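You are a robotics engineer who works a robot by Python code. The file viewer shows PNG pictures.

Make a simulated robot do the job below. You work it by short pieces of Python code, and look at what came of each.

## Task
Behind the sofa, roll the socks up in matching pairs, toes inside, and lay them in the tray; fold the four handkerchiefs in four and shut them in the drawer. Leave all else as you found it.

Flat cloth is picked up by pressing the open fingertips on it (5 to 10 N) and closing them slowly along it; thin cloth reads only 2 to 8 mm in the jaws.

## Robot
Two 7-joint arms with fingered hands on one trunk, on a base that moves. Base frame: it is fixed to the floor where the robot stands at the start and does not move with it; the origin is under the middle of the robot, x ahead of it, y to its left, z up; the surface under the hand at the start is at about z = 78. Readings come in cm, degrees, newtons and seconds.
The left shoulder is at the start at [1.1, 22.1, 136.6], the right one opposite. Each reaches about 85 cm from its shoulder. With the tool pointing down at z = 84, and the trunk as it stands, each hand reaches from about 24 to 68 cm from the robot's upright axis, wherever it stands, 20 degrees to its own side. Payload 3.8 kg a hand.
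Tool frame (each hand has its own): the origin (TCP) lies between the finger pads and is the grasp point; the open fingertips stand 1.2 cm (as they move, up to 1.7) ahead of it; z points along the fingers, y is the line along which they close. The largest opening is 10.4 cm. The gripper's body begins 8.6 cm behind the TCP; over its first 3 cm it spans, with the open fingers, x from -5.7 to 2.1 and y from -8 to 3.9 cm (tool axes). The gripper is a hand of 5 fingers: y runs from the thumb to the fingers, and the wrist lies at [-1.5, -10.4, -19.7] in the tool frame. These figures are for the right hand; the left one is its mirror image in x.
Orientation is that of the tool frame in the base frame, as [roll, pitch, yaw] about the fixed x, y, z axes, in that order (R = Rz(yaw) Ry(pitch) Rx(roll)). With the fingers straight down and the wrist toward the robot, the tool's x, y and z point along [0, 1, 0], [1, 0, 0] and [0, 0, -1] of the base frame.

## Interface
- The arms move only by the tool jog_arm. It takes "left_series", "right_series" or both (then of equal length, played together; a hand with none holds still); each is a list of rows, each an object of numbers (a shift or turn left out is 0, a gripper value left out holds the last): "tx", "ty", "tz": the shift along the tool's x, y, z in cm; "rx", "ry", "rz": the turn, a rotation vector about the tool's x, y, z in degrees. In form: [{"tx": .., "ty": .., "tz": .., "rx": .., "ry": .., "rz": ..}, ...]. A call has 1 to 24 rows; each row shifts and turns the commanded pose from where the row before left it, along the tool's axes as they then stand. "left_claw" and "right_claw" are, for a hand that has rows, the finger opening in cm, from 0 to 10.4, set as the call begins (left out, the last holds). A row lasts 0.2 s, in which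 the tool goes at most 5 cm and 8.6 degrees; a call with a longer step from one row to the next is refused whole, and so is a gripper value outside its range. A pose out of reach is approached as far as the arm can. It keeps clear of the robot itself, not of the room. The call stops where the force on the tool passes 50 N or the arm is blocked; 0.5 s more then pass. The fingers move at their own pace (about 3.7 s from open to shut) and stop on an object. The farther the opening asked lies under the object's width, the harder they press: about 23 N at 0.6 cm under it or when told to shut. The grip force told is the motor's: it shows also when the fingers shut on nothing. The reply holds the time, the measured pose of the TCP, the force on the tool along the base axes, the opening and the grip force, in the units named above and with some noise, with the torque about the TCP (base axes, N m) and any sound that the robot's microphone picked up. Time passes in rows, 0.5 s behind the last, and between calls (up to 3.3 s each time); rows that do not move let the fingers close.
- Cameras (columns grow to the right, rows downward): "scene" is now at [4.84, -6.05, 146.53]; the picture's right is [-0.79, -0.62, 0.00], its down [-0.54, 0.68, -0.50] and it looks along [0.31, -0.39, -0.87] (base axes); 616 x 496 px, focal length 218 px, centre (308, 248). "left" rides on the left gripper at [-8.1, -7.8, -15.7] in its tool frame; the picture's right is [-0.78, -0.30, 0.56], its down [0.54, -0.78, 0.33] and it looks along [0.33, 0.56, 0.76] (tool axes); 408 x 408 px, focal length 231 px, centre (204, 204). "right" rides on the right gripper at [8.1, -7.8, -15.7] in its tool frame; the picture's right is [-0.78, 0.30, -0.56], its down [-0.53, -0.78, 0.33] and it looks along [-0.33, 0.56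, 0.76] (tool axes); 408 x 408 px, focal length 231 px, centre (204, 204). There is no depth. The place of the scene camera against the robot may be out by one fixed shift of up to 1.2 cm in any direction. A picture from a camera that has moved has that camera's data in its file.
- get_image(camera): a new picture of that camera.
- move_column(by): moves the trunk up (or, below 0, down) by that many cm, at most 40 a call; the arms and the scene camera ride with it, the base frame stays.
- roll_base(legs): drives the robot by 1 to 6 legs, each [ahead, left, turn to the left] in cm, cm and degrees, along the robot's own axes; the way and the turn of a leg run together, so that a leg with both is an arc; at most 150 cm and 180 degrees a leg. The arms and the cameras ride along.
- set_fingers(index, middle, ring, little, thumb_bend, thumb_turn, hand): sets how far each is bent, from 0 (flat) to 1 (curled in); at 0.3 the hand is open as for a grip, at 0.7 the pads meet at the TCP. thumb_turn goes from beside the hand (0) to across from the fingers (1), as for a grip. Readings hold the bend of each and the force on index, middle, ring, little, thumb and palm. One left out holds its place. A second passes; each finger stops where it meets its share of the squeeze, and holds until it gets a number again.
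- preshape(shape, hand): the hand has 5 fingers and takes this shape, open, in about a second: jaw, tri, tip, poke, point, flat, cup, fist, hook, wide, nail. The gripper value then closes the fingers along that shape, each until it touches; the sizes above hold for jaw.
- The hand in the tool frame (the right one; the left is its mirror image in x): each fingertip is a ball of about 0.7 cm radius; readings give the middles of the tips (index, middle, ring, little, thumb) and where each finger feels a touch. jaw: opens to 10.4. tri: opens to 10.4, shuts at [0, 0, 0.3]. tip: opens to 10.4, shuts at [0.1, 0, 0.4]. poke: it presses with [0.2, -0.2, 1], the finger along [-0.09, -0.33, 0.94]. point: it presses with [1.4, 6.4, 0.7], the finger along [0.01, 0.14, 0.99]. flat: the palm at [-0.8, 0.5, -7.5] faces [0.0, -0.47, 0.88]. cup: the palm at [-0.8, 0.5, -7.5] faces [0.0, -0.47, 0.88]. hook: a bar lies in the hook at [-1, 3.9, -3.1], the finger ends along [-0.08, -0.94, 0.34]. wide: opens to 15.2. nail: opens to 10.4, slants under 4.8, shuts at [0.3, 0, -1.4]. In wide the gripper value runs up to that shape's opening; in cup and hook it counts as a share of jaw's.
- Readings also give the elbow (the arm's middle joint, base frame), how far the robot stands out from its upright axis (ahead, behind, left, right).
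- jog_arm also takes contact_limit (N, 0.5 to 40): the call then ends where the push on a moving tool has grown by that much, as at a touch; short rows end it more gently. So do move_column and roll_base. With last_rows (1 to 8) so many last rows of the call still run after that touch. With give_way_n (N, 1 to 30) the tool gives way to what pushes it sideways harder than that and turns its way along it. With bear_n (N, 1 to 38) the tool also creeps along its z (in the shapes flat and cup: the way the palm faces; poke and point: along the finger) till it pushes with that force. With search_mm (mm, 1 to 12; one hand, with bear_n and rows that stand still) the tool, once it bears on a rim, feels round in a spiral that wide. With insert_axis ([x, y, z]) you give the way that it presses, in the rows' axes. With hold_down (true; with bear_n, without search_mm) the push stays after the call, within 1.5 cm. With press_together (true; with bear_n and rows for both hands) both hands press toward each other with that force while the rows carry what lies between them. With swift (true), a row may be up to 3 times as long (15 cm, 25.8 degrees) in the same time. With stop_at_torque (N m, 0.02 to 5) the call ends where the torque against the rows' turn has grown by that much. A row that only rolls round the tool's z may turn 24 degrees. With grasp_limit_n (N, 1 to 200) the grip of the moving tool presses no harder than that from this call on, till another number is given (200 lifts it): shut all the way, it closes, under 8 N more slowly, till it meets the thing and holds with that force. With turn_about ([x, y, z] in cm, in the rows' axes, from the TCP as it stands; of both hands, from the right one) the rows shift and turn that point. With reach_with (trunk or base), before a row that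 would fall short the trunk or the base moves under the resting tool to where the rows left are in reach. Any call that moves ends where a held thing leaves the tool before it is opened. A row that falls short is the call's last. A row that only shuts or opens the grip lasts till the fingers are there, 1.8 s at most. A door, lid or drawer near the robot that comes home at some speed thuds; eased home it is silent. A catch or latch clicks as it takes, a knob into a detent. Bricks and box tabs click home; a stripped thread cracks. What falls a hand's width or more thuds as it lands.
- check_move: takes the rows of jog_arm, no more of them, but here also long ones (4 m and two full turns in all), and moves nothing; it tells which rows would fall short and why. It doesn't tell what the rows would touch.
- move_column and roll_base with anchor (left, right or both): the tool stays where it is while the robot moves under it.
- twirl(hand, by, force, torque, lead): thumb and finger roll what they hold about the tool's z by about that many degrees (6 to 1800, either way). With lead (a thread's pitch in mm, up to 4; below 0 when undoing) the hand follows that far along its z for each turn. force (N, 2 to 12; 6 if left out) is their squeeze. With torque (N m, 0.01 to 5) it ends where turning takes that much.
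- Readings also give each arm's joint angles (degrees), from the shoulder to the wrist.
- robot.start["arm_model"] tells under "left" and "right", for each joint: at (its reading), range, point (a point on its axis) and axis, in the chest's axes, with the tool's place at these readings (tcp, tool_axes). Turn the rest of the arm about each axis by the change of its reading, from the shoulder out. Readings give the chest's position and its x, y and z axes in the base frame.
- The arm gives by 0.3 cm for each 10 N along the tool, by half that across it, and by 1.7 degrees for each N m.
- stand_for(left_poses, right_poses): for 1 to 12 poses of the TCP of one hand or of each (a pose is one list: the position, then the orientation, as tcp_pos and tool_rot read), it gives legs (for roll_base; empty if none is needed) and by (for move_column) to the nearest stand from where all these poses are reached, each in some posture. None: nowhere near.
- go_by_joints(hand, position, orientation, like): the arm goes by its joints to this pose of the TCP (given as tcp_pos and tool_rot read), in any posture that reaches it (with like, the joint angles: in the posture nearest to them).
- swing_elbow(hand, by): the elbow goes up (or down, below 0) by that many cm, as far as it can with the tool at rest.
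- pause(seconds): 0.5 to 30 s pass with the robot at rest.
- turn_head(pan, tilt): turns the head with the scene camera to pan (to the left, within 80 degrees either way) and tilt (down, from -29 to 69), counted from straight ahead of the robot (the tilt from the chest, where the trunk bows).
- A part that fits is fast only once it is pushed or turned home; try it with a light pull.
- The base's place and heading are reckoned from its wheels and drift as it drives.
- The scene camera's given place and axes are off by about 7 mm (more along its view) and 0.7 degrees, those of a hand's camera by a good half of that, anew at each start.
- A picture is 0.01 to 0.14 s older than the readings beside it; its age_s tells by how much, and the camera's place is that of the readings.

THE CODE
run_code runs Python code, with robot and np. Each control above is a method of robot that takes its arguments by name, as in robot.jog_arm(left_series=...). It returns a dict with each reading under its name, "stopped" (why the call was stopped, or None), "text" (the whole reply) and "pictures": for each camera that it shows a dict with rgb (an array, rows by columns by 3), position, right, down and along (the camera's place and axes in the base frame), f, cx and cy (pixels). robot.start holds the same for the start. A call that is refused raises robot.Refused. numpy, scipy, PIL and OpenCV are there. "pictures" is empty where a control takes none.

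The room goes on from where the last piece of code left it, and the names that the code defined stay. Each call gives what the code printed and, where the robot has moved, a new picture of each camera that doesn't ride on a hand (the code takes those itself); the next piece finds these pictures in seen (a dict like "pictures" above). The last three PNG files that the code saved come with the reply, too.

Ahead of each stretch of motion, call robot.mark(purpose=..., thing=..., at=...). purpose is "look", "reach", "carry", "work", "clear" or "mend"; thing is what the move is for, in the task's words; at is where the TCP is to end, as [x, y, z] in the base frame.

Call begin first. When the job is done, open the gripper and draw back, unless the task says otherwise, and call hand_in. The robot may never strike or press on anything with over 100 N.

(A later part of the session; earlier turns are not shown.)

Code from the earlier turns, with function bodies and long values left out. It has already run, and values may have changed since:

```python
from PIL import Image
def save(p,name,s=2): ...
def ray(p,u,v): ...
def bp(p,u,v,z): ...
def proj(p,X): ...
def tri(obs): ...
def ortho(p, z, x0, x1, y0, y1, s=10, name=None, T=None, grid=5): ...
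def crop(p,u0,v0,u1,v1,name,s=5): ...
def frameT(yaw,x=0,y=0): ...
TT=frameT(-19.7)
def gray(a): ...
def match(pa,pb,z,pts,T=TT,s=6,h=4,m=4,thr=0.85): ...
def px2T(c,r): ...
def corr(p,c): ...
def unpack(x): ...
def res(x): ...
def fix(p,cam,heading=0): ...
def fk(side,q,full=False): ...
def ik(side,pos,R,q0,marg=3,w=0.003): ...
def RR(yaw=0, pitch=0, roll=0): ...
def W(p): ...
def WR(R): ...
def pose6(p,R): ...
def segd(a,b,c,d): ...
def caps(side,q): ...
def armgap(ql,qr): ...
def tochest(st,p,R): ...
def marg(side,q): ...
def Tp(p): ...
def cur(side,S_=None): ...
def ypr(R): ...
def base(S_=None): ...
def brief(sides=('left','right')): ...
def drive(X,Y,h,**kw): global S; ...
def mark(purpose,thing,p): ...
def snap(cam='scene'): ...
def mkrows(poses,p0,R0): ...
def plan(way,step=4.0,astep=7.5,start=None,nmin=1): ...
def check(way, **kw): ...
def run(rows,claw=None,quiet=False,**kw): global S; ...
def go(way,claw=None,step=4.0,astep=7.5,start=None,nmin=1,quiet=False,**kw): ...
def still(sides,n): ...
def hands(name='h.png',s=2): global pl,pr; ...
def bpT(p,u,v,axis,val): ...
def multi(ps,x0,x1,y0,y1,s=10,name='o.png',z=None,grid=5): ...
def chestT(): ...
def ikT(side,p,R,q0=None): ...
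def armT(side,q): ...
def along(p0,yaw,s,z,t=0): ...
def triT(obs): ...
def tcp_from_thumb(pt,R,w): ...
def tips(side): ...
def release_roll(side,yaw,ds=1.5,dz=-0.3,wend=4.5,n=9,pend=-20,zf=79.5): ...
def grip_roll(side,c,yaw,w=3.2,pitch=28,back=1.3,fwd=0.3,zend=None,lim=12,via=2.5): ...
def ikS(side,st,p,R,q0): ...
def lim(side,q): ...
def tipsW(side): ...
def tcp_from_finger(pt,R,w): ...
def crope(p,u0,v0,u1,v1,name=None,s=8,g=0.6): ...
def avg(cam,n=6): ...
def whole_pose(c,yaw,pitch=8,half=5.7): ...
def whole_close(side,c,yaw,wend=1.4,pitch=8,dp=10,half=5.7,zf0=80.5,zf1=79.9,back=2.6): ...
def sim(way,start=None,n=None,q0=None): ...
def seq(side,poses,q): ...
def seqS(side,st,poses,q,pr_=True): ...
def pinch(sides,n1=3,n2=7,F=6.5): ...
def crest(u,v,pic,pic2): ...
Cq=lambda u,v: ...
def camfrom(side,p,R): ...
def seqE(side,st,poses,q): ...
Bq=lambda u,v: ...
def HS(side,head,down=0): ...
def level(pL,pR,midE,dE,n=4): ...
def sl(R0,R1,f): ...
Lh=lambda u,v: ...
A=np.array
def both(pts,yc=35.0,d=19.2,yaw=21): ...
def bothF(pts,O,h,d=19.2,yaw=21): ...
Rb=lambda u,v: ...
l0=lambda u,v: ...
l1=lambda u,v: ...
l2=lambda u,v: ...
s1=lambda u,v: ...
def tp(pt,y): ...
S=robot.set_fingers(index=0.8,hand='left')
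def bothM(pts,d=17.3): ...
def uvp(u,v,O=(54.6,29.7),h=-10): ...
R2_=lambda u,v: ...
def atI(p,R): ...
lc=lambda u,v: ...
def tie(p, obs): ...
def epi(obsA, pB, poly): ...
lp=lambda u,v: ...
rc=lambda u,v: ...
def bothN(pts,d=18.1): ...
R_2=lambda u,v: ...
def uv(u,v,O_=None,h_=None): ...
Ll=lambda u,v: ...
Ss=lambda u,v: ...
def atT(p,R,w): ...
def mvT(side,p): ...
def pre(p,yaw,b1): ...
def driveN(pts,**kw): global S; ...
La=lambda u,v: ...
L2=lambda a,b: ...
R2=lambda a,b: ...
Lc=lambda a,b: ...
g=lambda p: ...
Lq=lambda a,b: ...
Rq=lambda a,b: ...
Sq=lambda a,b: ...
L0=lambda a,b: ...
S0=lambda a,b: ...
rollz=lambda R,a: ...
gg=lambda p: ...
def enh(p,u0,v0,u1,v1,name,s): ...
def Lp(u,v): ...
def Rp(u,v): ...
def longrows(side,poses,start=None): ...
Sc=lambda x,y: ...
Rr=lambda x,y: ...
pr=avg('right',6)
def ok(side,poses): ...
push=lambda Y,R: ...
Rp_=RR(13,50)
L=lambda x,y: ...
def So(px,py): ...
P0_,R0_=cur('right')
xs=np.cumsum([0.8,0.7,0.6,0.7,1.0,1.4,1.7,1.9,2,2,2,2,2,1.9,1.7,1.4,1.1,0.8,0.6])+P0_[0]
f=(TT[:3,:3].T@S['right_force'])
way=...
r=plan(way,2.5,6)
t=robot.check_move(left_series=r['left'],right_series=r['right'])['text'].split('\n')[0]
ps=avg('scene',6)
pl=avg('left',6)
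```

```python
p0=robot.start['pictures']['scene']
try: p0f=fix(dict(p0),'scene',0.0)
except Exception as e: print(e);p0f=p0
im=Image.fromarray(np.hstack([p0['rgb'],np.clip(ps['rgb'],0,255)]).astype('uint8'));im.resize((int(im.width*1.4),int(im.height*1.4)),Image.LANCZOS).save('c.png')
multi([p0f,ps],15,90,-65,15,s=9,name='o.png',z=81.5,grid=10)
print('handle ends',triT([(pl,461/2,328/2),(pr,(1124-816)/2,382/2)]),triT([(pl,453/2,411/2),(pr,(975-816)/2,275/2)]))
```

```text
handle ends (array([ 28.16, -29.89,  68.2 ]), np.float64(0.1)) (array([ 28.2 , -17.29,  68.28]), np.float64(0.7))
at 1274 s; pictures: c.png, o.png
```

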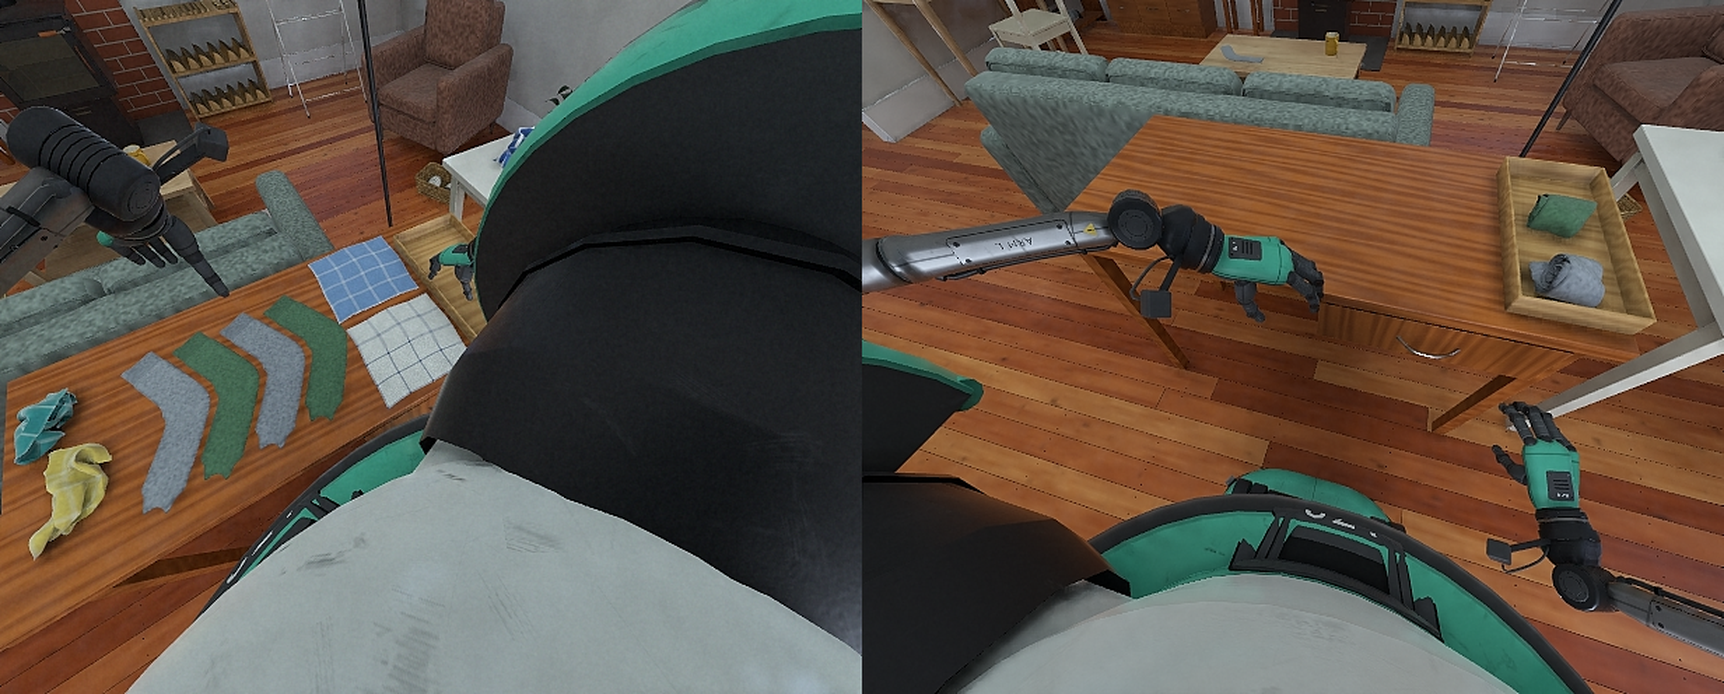

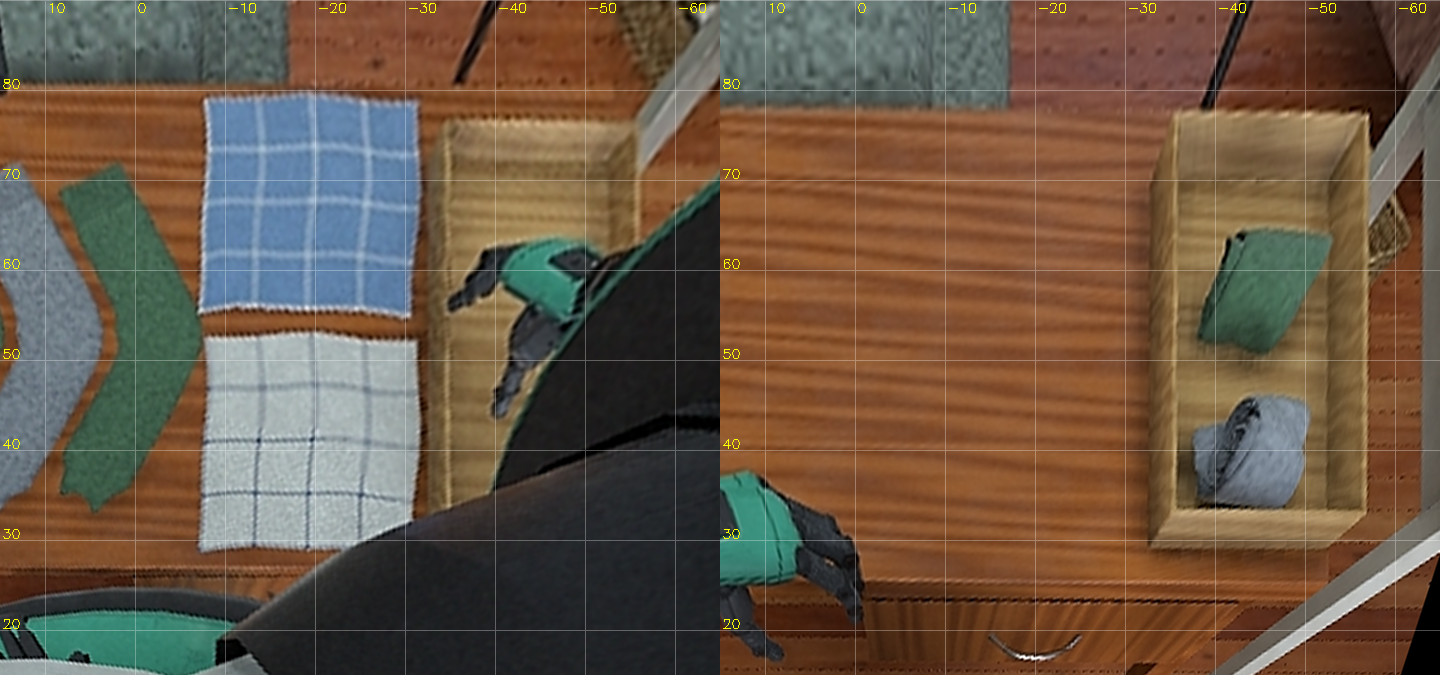

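Request:
hand_in()

```text
Handed in.
```

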